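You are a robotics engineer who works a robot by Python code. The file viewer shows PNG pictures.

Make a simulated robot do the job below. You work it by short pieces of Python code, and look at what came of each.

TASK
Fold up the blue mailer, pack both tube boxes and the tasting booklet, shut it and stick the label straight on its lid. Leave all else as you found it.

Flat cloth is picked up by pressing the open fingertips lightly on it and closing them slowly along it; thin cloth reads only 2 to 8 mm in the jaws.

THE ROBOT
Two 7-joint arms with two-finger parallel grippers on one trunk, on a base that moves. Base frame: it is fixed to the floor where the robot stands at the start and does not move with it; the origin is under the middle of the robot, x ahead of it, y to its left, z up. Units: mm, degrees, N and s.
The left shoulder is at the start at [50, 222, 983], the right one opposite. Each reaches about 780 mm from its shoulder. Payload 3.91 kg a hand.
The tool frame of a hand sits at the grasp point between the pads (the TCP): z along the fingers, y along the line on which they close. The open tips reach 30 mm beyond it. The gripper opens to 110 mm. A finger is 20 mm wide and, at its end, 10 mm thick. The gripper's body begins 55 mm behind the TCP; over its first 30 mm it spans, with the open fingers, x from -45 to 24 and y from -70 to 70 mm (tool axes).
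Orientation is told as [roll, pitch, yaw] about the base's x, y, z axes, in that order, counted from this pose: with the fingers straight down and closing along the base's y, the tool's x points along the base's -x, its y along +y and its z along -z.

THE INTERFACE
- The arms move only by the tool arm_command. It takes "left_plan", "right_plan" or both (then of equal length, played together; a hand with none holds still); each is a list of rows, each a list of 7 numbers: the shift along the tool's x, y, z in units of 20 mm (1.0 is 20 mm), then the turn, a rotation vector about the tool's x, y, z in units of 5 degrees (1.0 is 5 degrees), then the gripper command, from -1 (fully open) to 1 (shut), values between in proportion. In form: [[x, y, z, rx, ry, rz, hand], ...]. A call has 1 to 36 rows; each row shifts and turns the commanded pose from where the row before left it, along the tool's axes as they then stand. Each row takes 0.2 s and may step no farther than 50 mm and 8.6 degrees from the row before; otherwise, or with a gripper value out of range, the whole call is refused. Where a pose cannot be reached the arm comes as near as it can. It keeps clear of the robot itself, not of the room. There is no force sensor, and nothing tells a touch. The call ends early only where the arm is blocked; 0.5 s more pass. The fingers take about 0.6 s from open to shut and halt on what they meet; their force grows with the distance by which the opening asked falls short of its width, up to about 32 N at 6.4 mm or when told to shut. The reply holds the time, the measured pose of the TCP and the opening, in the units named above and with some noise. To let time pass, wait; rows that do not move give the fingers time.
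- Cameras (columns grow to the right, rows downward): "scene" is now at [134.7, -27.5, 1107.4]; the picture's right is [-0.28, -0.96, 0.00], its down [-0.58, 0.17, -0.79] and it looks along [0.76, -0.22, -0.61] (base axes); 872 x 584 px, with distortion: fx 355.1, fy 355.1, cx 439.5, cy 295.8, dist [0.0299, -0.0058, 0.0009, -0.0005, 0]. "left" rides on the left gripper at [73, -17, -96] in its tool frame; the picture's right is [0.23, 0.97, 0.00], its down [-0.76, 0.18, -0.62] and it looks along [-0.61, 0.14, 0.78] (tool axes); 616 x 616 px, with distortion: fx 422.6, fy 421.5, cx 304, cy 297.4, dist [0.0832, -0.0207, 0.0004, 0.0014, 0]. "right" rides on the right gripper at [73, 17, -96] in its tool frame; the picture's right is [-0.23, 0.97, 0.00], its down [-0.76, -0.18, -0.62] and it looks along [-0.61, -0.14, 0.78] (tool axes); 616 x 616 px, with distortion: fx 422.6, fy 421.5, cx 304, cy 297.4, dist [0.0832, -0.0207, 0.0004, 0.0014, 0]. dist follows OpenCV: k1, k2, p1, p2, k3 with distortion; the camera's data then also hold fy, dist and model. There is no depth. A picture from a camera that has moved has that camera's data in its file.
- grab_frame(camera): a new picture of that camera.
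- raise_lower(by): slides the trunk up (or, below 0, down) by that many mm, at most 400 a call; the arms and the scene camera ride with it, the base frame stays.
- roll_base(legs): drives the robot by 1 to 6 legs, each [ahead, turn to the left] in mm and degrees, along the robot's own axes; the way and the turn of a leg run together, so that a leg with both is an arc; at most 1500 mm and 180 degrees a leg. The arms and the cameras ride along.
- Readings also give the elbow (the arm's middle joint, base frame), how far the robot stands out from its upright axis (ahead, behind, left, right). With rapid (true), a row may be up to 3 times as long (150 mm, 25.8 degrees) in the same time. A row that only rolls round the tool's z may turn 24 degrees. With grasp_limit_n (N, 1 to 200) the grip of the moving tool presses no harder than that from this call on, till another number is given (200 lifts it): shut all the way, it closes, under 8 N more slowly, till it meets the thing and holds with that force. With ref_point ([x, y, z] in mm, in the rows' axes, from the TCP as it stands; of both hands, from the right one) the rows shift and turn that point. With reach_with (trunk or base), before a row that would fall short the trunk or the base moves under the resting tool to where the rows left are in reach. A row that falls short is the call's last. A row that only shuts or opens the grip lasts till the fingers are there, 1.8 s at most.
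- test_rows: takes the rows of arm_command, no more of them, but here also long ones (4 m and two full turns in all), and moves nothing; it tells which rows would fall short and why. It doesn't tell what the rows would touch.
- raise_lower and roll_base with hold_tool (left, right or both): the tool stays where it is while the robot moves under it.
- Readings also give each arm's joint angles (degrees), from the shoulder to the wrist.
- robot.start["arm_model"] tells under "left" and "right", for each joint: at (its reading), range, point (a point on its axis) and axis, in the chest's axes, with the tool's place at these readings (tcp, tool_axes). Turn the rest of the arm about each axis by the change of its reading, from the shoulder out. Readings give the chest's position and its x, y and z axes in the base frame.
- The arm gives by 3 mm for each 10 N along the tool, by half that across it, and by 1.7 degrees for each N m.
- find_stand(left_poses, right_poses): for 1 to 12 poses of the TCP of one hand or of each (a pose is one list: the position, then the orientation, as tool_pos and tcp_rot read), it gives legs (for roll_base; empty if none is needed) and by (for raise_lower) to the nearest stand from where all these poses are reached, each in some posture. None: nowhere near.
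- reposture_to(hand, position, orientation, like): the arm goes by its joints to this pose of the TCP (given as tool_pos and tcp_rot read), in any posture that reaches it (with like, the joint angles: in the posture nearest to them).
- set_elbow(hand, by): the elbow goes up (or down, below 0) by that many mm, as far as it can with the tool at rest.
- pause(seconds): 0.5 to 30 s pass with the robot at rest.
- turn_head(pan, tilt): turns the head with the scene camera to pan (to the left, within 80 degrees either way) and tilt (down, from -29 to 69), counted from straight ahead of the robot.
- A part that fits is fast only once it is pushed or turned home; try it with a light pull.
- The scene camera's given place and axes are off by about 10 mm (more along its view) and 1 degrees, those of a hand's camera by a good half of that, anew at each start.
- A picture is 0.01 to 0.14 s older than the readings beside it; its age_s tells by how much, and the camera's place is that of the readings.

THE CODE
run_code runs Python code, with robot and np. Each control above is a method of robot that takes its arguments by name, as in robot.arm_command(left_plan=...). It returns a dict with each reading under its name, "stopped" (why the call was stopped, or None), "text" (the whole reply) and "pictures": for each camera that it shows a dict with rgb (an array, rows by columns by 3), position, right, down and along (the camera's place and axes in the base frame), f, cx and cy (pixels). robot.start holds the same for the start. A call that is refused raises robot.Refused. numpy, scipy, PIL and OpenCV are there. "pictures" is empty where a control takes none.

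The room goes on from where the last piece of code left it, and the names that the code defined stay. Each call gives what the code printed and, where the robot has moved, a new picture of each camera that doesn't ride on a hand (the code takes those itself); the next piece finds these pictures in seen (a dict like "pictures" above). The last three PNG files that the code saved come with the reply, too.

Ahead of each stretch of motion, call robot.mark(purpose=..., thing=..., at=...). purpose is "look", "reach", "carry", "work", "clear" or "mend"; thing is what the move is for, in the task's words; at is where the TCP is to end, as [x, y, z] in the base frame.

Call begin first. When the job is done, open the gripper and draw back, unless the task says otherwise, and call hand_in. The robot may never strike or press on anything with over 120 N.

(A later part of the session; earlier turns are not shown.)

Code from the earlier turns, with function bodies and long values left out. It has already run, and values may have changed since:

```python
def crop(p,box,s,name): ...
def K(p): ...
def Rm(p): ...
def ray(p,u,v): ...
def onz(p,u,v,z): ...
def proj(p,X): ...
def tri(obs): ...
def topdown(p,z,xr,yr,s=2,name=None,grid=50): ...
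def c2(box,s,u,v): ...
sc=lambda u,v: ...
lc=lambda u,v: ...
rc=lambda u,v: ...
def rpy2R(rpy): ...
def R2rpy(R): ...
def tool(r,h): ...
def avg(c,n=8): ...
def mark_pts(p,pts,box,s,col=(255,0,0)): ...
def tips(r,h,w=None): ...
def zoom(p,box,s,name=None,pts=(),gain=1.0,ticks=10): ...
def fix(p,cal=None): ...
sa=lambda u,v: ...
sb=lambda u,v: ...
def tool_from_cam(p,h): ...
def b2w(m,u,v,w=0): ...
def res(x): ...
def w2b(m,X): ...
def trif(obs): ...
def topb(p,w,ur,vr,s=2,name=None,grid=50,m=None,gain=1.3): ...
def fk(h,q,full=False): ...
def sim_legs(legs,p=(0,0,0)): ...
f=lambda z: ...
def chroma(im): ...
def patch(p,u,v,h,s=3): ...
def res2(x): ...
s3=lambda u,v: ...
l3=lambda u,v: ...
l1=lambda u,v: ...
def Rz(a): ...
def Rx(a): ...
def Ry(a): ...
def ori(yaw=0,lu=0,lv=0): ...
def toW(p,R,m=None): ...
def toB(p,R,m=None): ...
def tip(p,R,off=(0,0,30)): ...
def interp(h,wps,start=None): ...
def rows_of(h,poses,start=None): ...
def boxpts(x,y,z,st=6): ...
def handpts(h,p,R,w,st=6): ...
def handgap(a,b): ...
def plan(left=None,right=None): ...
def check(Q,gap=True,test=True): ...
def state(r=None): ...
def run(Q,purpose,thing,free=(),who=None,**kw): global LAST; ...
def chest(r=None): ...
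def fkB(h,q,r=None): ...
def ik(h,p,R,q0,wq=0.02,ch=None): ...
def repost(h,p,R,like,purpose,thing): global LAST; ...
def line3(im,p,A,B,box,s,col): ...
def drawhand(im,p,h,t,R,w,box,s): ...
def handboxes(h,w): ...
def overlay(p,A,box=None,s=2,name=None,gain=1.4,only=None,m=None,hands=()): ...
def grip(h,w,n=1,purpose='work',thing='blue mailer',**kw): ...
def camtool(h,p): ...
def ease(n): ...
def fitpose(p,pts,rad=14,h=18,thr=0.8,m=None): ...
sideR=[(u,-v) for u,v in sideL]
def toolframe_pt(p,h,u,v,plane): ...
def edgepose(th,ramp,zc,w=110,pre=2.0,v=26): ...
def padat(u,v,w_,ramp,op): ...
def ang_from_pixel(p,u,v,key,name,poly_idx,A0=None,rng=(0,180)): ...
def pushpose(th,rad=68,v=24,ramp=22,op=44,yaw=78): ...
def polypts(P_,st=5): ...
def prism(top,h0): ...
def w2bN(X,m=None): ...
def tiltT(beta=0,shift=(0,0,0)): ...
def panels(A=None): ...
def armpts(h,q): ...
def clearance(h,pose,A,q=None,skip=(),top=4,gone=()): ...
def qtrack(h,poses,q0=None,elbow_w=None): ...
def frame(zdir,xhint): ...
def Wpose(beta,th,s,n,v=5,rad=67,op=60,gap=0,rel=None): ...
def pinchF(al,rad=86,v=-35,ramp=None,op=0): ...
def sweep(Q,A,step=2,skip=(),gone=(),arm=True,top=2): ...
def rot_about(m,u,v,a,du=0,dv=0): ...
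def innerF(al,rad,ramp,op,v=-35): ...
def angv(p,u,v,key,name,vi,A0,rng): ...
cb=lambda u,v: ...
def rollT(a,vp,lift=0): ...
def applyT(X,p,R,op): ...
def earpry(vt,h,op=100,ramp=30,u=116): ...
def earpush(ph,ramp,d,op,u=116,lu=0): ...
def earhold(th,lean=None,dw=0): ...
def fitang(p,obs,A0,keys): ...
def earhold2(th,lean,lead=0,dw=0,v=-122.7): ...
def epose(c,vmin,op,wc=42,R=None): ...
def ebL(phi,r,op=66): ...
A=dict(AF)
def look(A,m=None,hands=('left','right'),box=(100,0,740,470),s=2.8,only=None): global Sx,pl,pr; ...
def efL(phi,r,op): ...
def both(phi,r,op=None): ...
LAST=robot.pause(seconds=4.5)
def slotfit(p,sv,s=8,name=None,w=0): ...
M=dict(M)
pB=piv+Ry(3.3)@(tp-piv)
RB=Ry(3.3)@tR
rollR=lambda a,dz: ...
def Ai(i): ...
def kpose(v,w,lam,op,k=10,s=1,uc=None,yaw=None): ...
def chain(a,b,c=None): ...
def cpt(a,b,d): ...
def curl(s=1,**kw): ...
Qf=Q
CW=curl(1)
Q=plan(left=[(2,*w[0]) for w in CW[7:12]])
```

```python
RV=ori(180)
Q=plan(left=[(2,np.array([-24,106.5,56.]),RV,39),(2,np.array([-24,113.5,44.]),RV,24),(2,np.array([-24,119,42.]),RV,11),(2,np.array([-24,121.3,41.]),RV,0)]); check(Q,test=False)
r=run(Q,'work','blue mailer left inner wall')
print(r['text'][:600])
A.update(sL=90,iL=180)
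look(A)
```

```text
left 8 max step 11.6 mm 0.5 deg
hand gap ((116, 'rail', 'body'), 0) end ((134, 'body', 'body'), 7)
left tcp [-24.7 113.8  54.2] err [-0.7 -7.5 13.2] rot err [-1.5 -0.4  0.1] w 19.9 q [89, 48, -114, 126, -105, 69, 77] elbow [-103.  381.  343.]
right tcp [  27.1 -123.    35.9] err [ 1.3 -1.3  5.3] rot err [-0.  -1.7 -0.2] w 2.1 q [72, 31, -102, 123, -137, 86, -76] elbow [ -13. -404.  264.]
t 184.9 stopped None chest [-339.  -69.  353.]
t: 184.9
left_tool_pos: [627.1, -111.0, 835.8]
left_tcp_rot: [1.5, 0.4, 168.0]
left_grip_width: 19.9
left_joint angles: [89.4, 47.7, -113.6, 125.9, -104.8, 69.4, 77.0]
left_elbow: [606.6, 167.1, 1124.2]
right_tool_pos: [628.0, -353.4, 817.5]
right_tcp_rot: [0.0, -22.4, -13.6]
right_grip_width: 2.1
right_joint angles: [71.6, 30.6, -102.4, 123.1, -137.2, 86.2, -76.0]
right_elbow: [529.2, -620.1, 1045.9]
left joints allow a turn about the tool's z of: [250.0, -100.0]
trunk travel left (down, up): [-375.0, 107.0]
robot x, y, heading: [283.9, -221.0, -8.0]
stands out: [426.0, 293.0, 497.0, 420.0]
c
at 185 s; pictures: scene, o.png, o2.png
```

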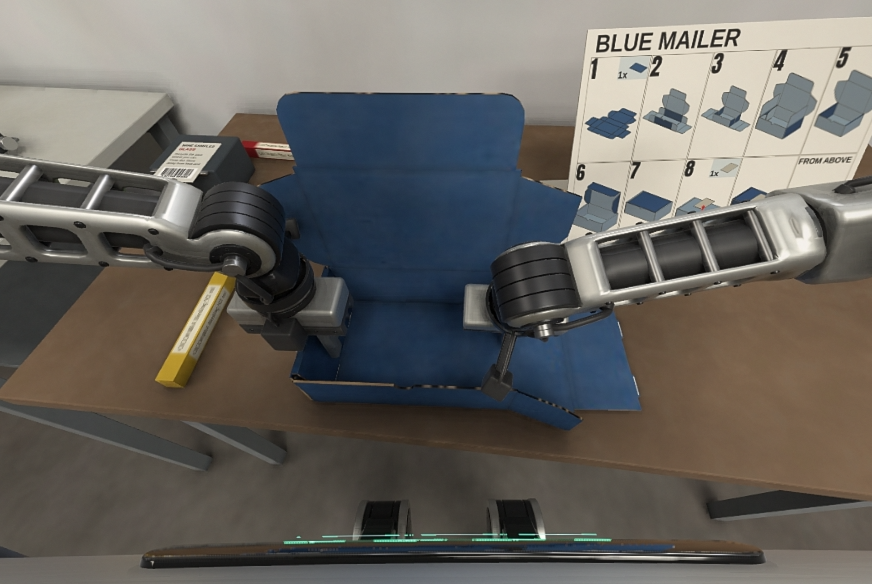

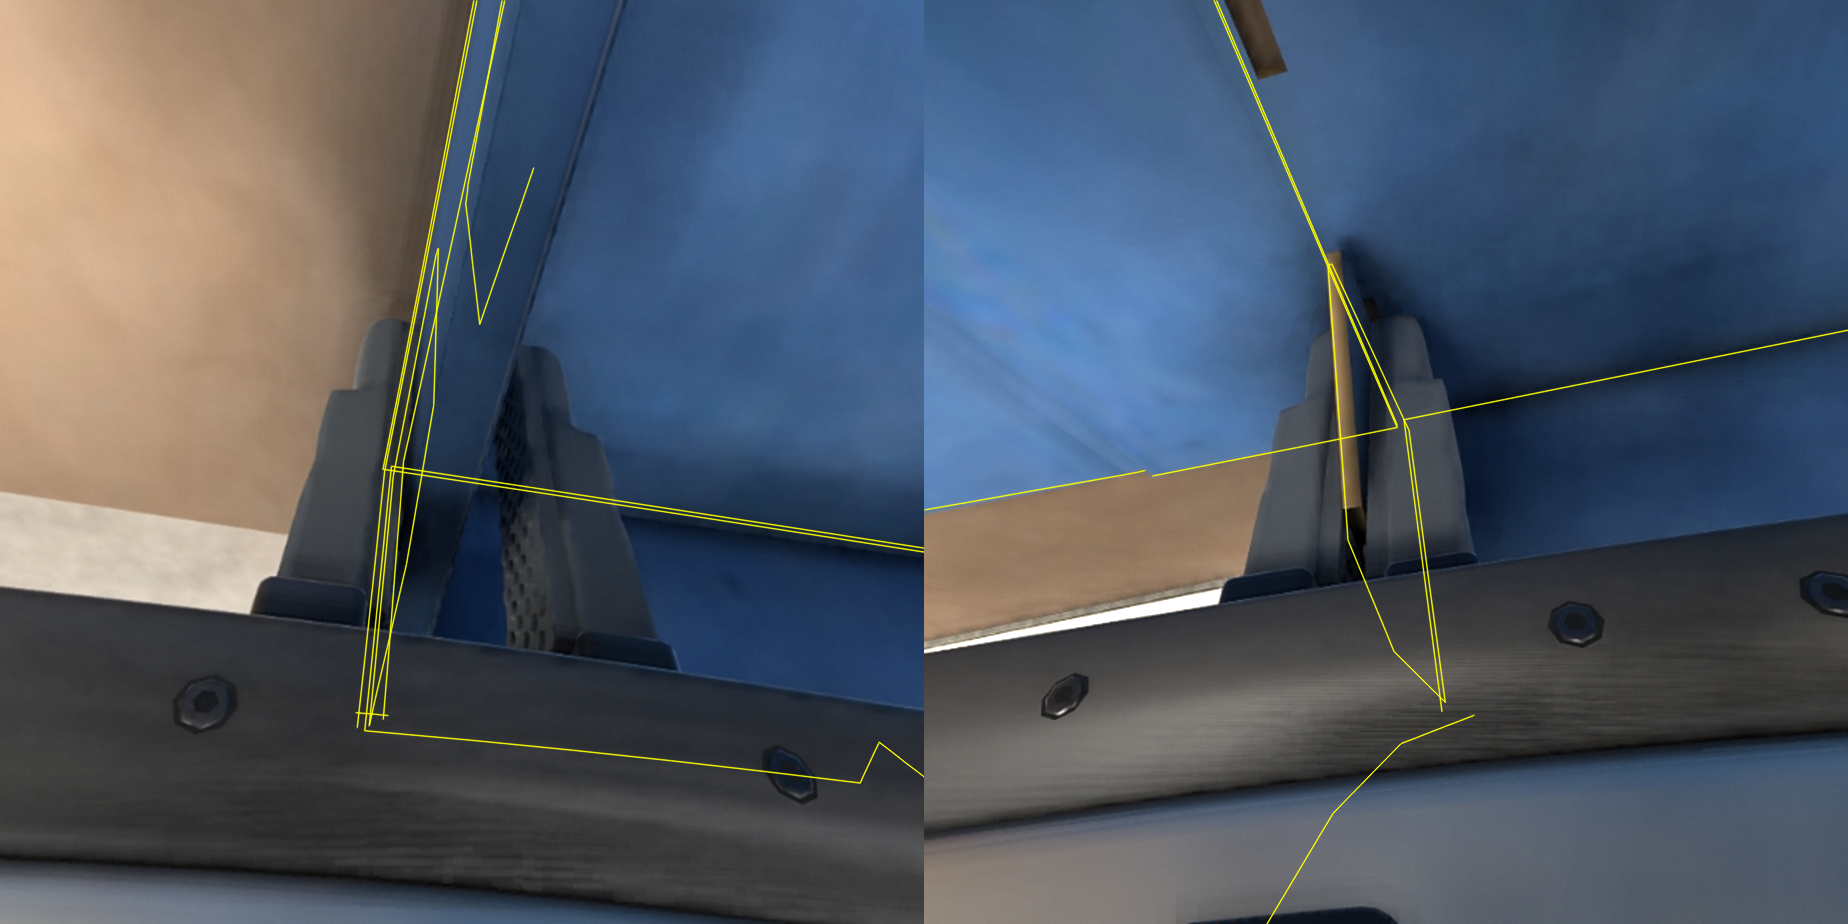

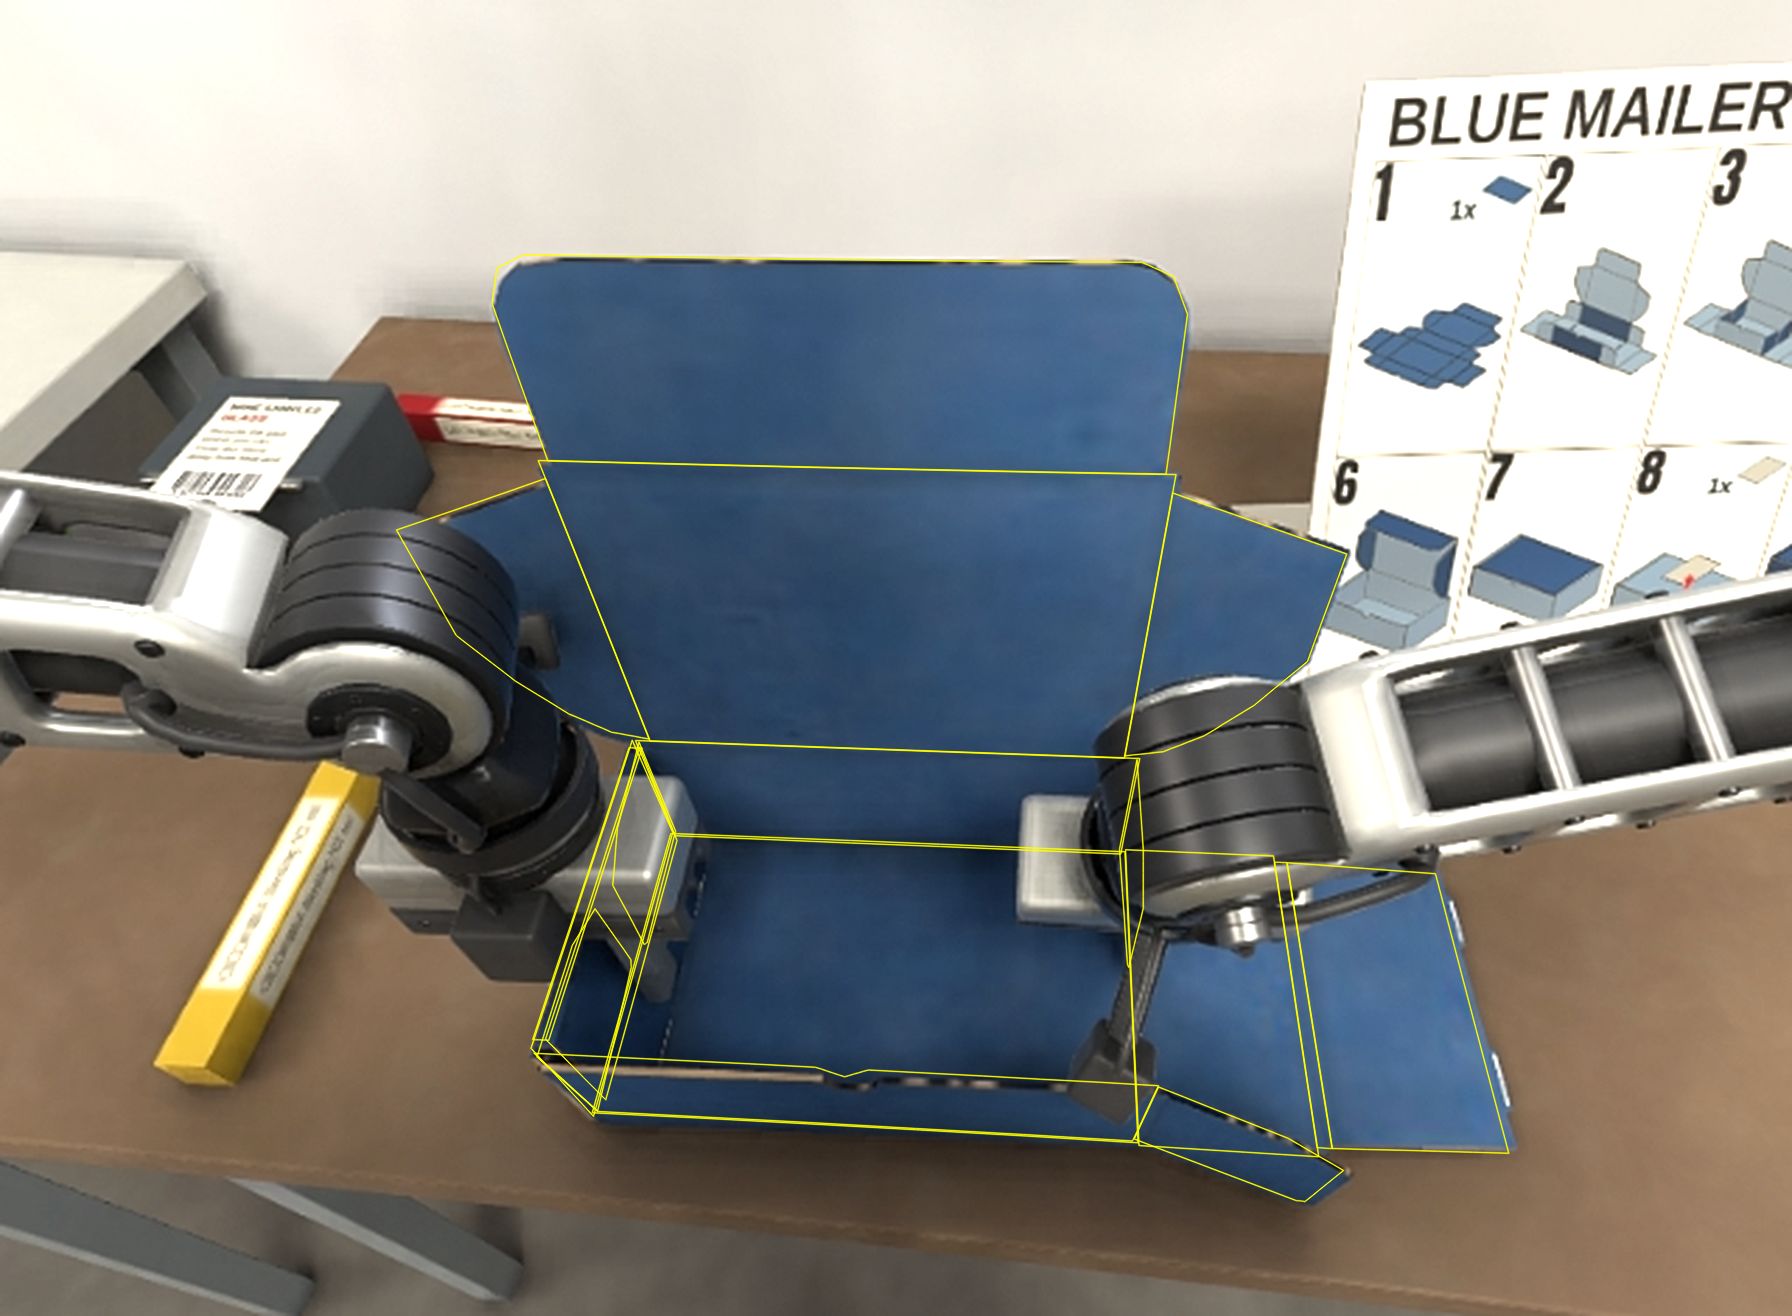

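```python
Sx=avg('scene',6); pl=avg('left',4)
q=fix(Sx)
for X,Y in((697,890),(668,1040),(702,878),(664,1058)):
    u_,v_=100+X/2.8,Y/2.8; print(w2b(M,onz(q,u_,v_,M['z'])).round(1))
ql=fix(pl)
for X,Y in((620,0),(570,178),(528,330)):
    print('L',w2b(M,onz(ql,X/1.5,Y/1.5,M['z'])).round(1))
zoom(q,(280,280,400,410),9,'z1.png',gain=2.2)
zoom(ql,(220,0,460,440),3.4,'z2.png',gain=2.0);
```

```text
[ 42.1 101.7   0. ]
[-42.5  97.5   0. ]
[ 49.7 100.6   0. ]
[-51.5  97.3   0. ]
L [42.4 98.9  0. ]
L [11.8 97.5  0. ]
L [-25.1  95.7   0. ]
at 185 s; pictures: z1.png, z2.png
```

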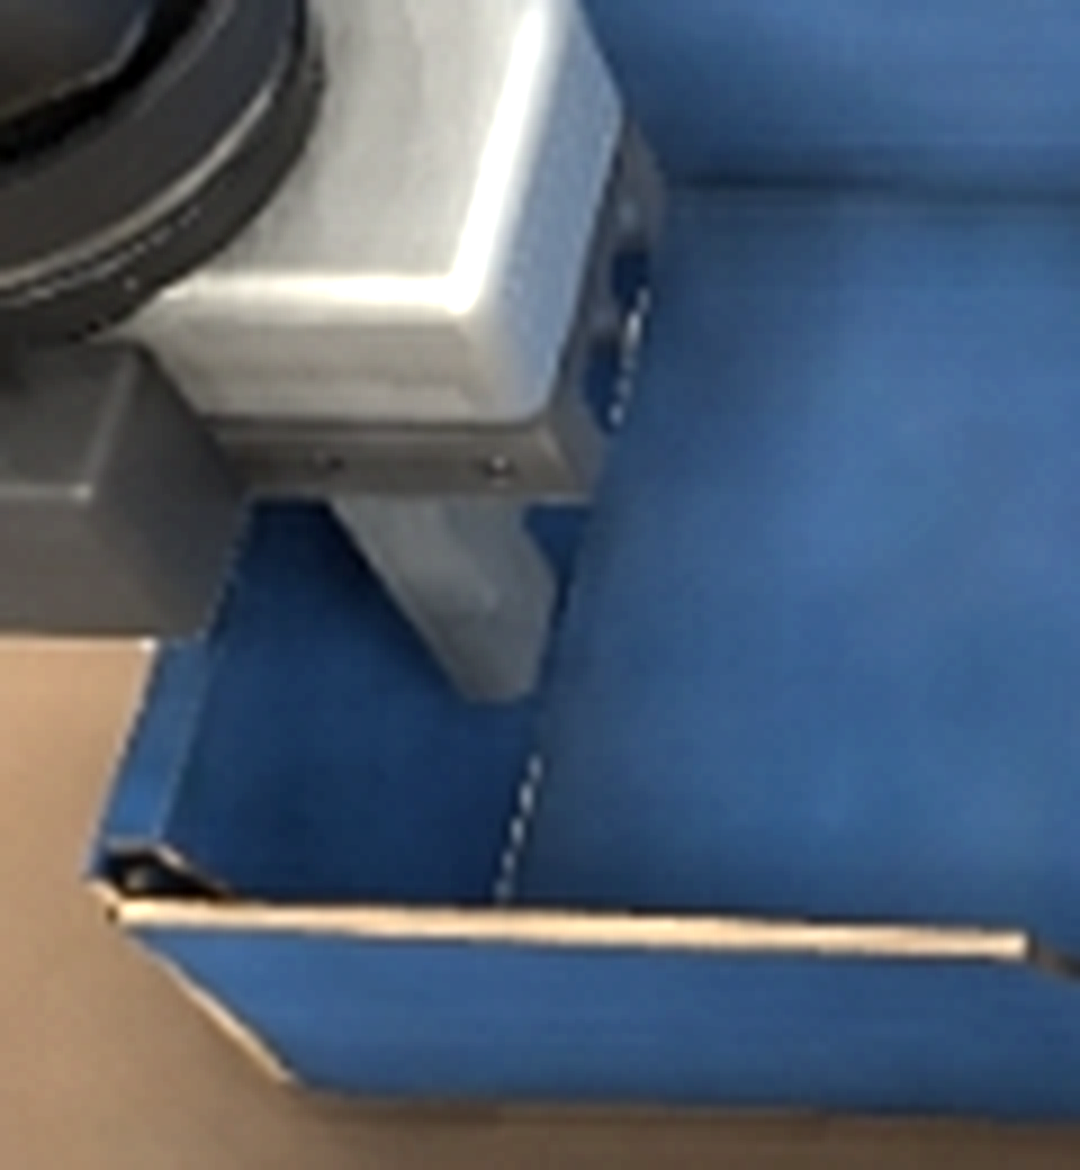

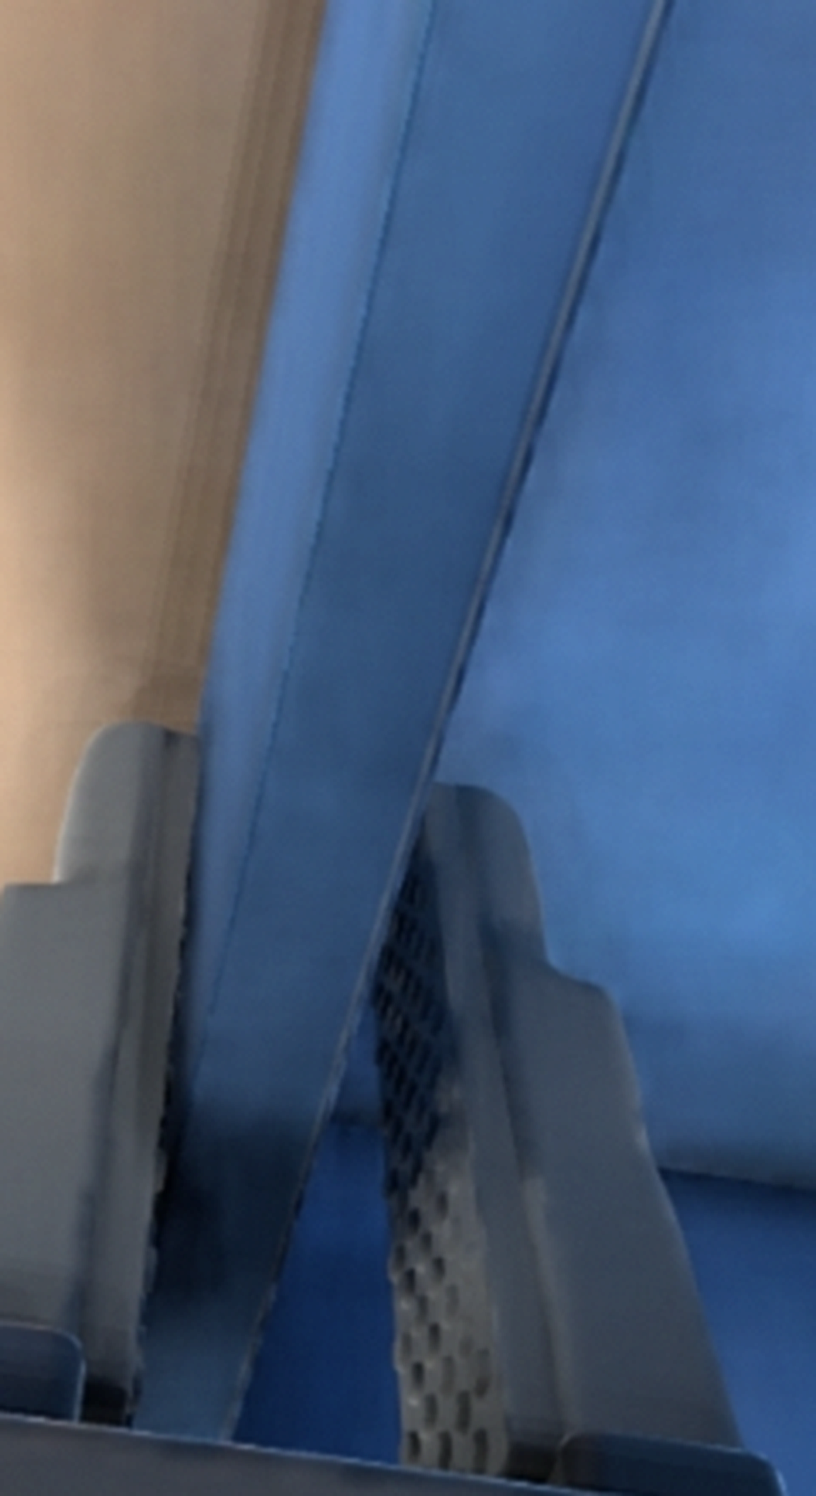

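```python
Mn=fitpose(Sx,sideR,10,thr=0.7)
print(w2b(M,[Mn['x'],Mn['y'],M['z']]))
Q=plan(left=[(3,np.array([-25,119.5,57.]),ori(181.5),0)])
r=run(Q,'work','blue mailer left inner wall')
look(A)
```

```text
shift [ 0.38 -2.83  0.29] n 4 [((42, -288), (-0.6, 0.8)), ((-42, -288), (1.0, 0.0)), ((-73, -286), (1.2, -0.1)), ((73, -286), (-9.2, -0.6))]
[ 0.37523075 -2.83448163  0.        ]
left tcp [-25.5 119.4  58.3] err [-0.5 -0.1  1.3] rot err [ 0.4 -0.3 -0.2] w 8.8 q [90, 47, -114, 127, -105, 72, 79] elbow [-102.  381.  341.]
right tcp [  25.6 -121.7   36.3] err [-0.2  0.   5.7] rot err [ 0.4 -1.4 -0.1] w 2.1 q [72, 31, -102, 123, -137, 86, -76] elbow [ -13. -405.  264.]
t 186.4 stopped None chest [-338.  -66.  352.]
at 186 s; pictures: scene, o.png, o2.png
```

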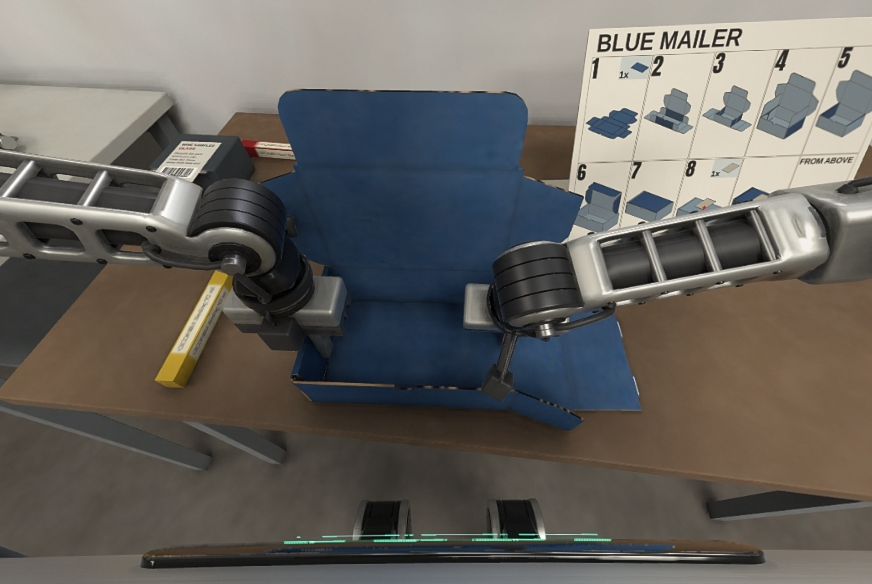

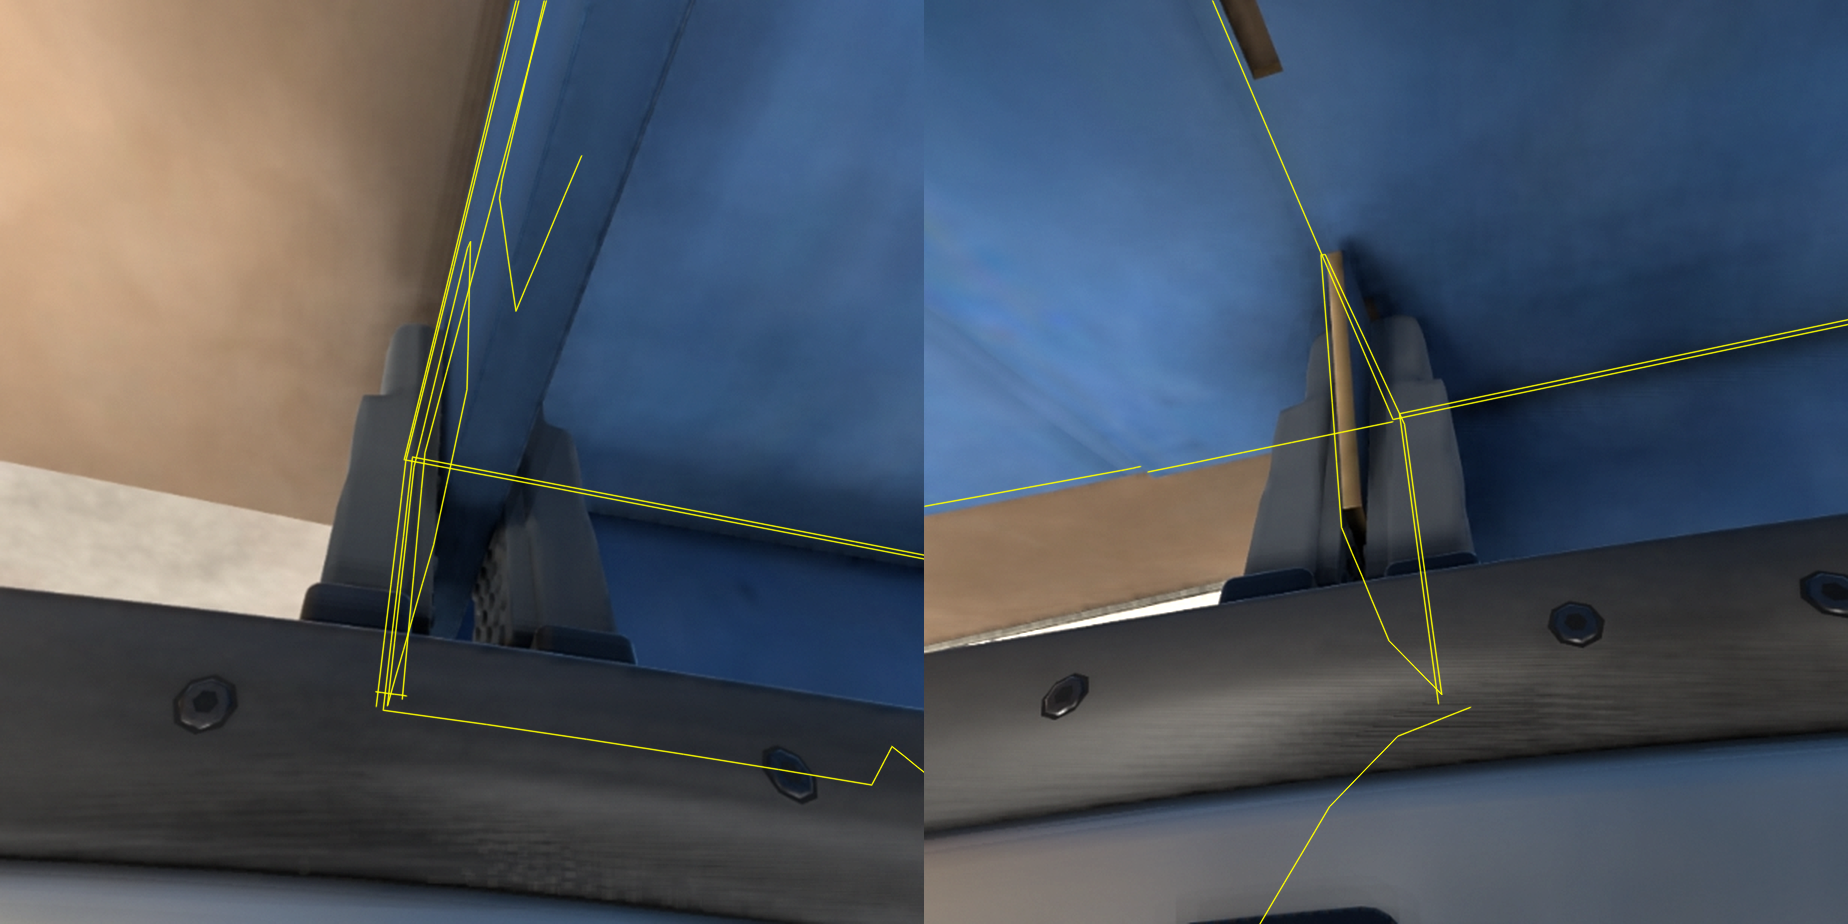

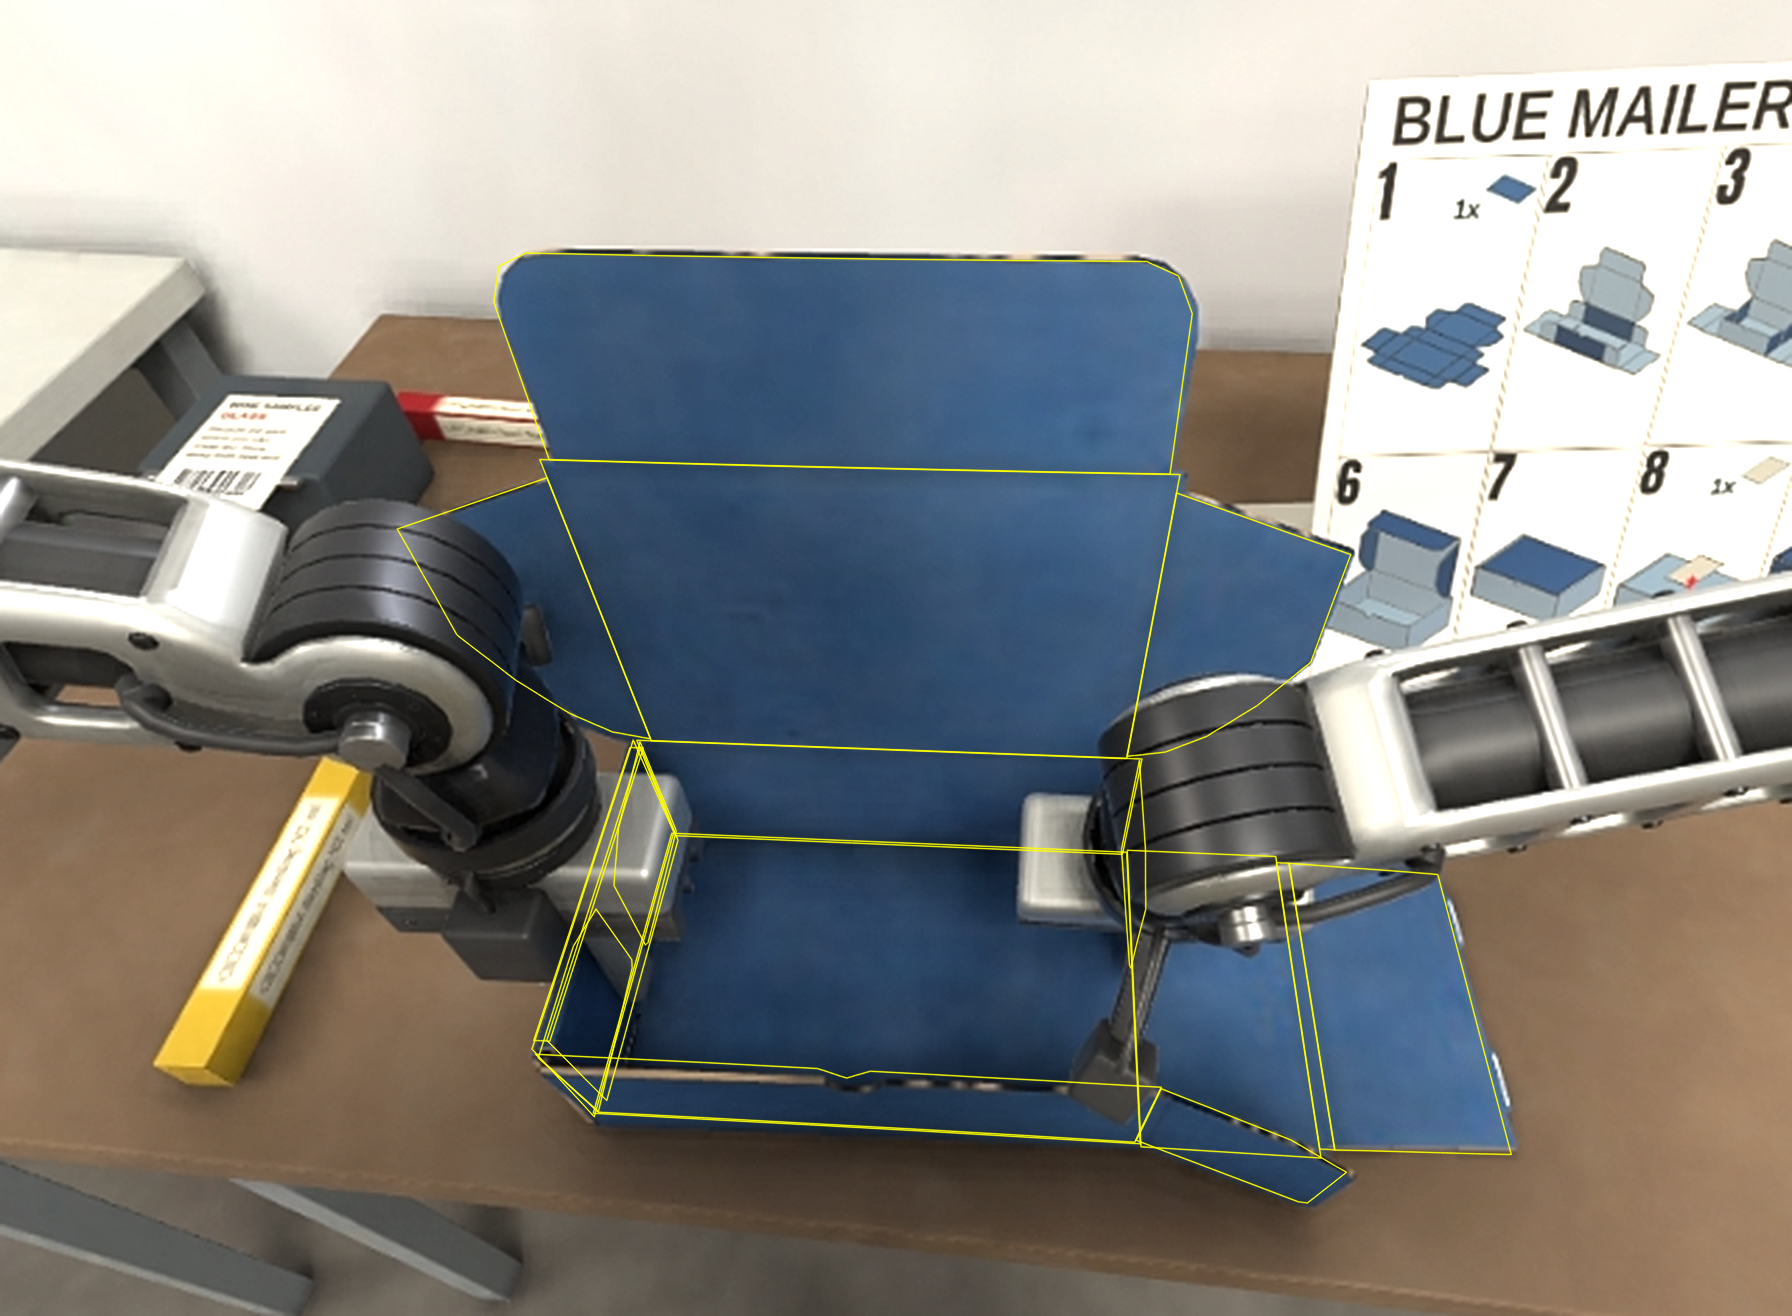

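```python
Sx=avg('scene',8); pl=avg('left',4)
zoom(fix(Sx),(285,335,365,405),14,'z1.png',gain=2.6)
zoom(fix(pl),(260,0,500,440),3.4,'z2.png',gain=2.0);
print(LAST['text'][600:1500])
```

```text
est position: [283.2, -221.4, 1133.8]
chest axes: [[0.99, -0.141, 0.0009], [0.141, 0.99, -0.0003], [-0.0009, 0.0004, 1.0]]
head pan, tilt: [0.1, 55.0]
at 186 s; pictures: z1.png, z2.png
```

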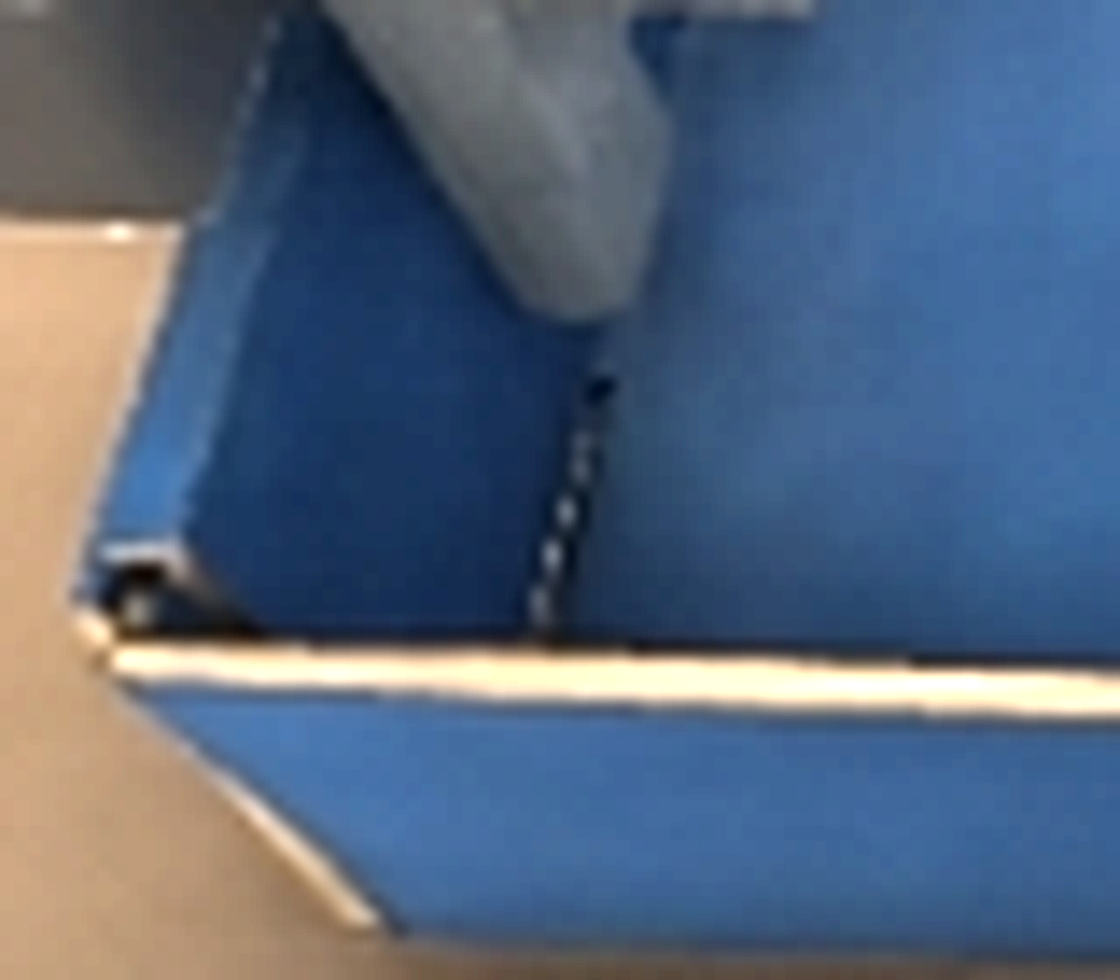

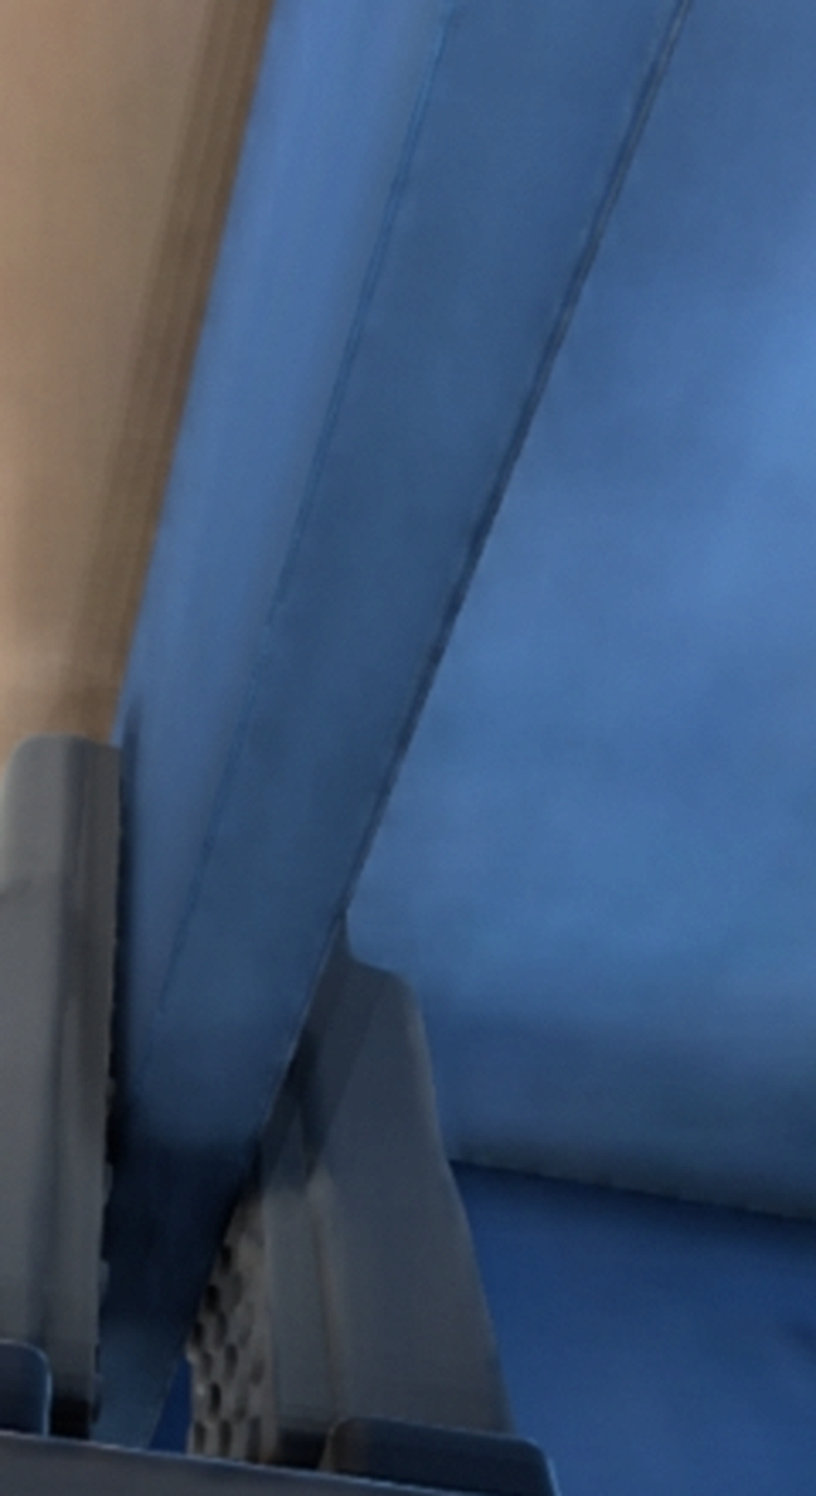

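```python
Q=plan(left=[(4,np.array([-25,119.5,40.]),ori(181.5),0)])
r=run(Q,'work','blue mailer left tabs',grasp_limit_n=16)
Sx=avg('scene',8); pl=avg('left',4)
zoom(fix(Sx),(285,335,365,405),14,'z1.png',gain=2.6)
zoom(fix(pl),(260,0,500,440),3.4,'z2.png',gain=2.0);
print(LAST['text'][600:1500])
```

```text
left tcp [-25.1 118.8  50.5] err [-0.1 -0.7 10.5] rot err [ 0.2 -0.4 -0.2] w 9.5 q [90, 47, -115, 126, -106, 70, 79] elbow [-101.  375.  346.]
right tcp [  25.5 -121.8   36.1] err [-0.3 -0.1  5.5] rot err [ 0.1 -1.5 -0.1] w 2.1 q [72, 31, -102, 123, -137, 86, -76] elbow [ -11. -403.  264.]
t 187.8 stopped None chest [-339.  -67.  352.]
est position: [281.9, -221.3, 1133.7]
chest axes: [[0.99, -0.141, 0.0021], [0.141, 0.99, -0.0002], [-0.0021, 0.0005, 1.0]]
head pan, tilt: [0.1, 55.0]
at 188 s; pictures: scene, z1.png, z2.png
```

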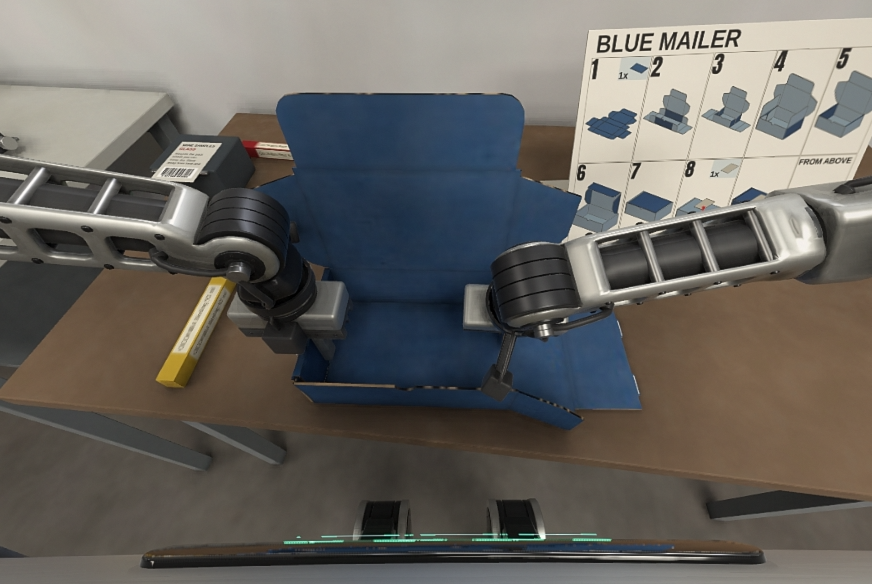

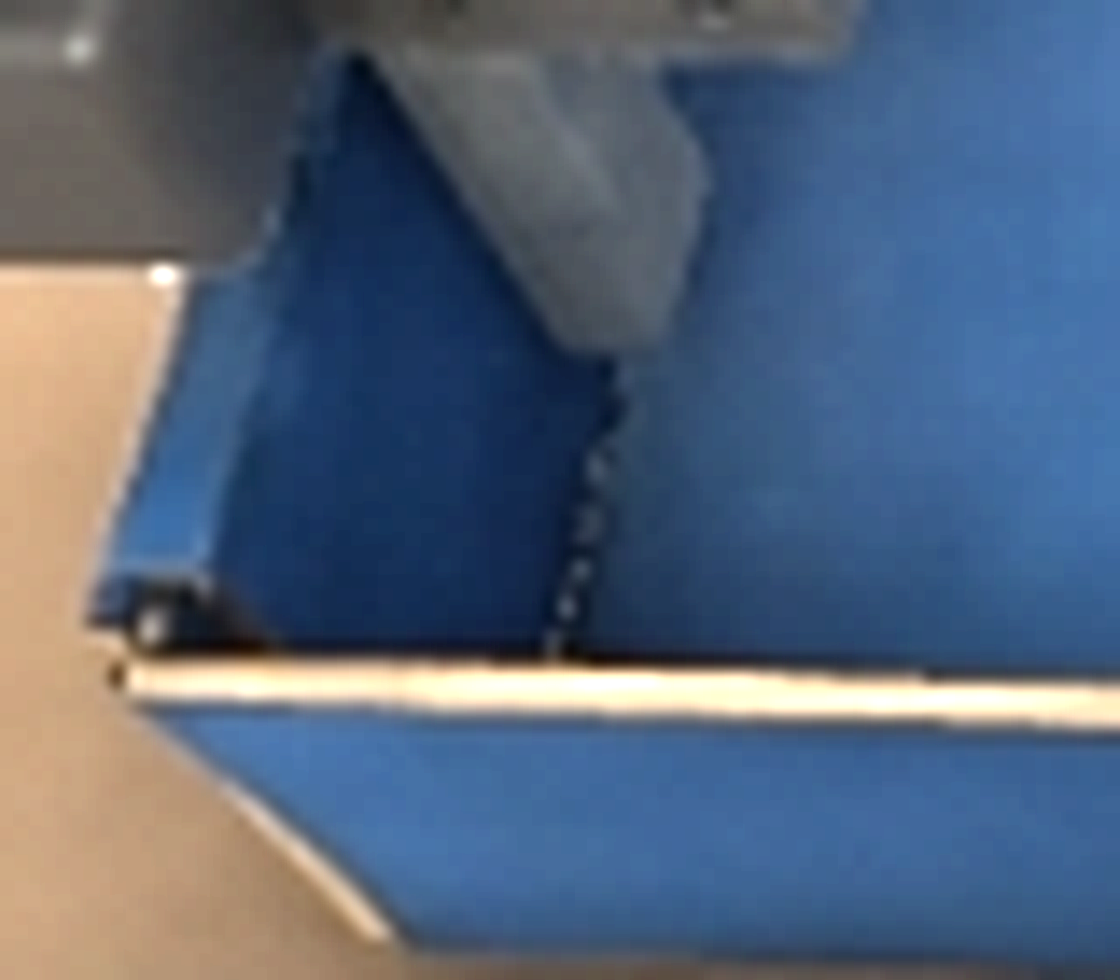

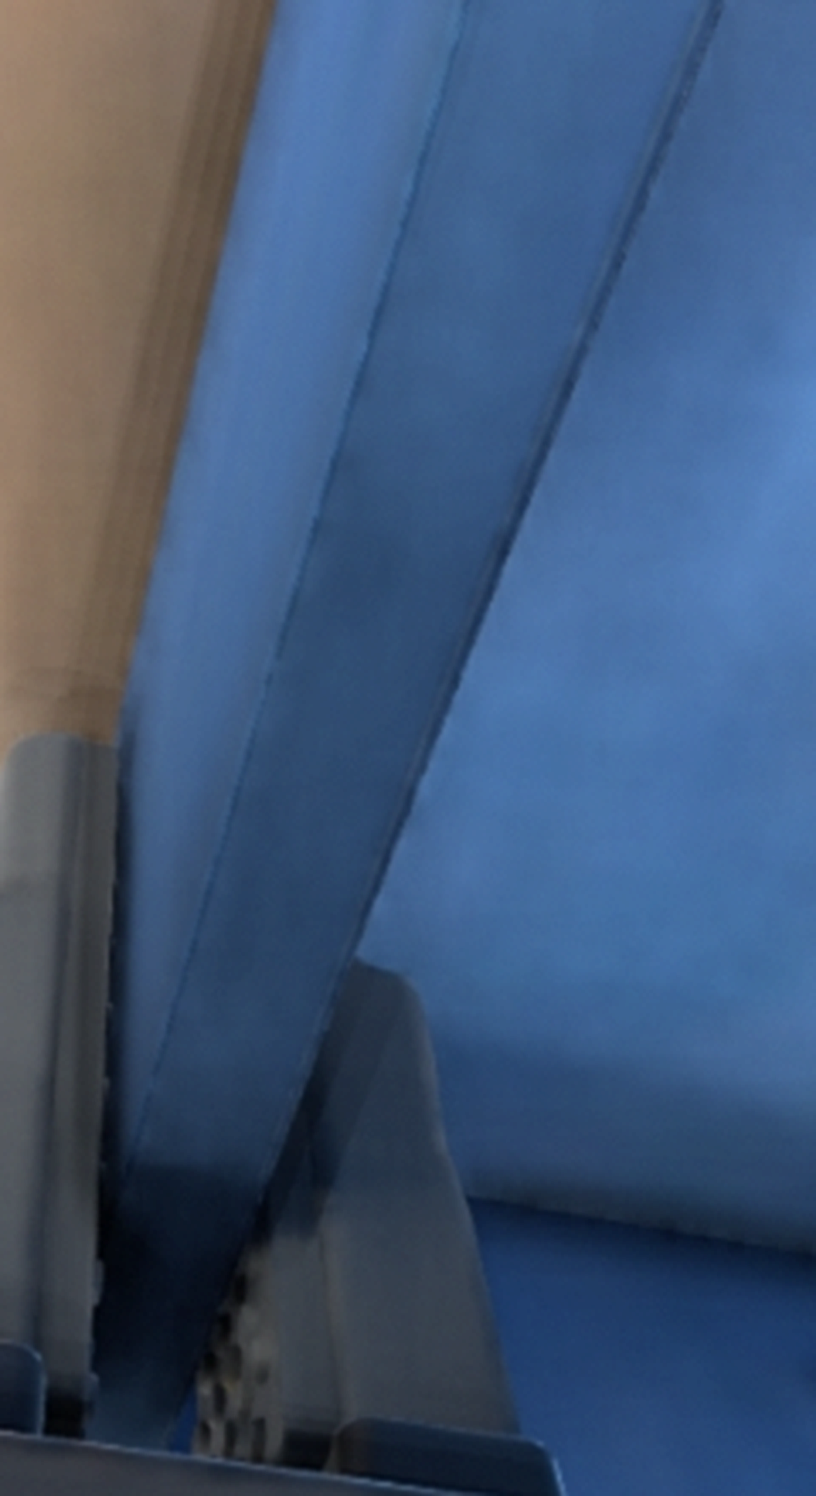

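```python
Q=plan(left=[(1,np.array([-25,119,49.]),ori(181.5),0),(3,np.array([-25,119,49.]),ori(181.5),24)])
r=run(Q,'work','blue mailer left tabs',grasp_limit_n=200)
Sx=avg('scene',8); pl=avg('left',4)
zoom(fix(Sx),(285,335,365,405),14,'z1.png',gain=2.6)
zoom(fix(pl),(220,0,500,440),3.0,'z2.png',gain=2.0);
```

```text
left tcp [-25.2 119.   49.9] err [-0.2  0.   0.9] rot err [-0.2 -0.  -0.1] w 24.2 q [90, 47, -115, 126, -105, 70, 79] elbow [-103.  377.  343.]
right tcp [  25.6 -121.9   36.2] err [-0.1 -0.2  5.6] rot err [ 0.1 -1.4 -0.1] w 2.1 q [72, 31, -102, 123, -137, 86, -76] elbow [ -11. -403.  264.]
t 189.2 stopped None chest [-338.  -67.  351.]
at 189 s; pictures: scene, z1.png, z2.png
```

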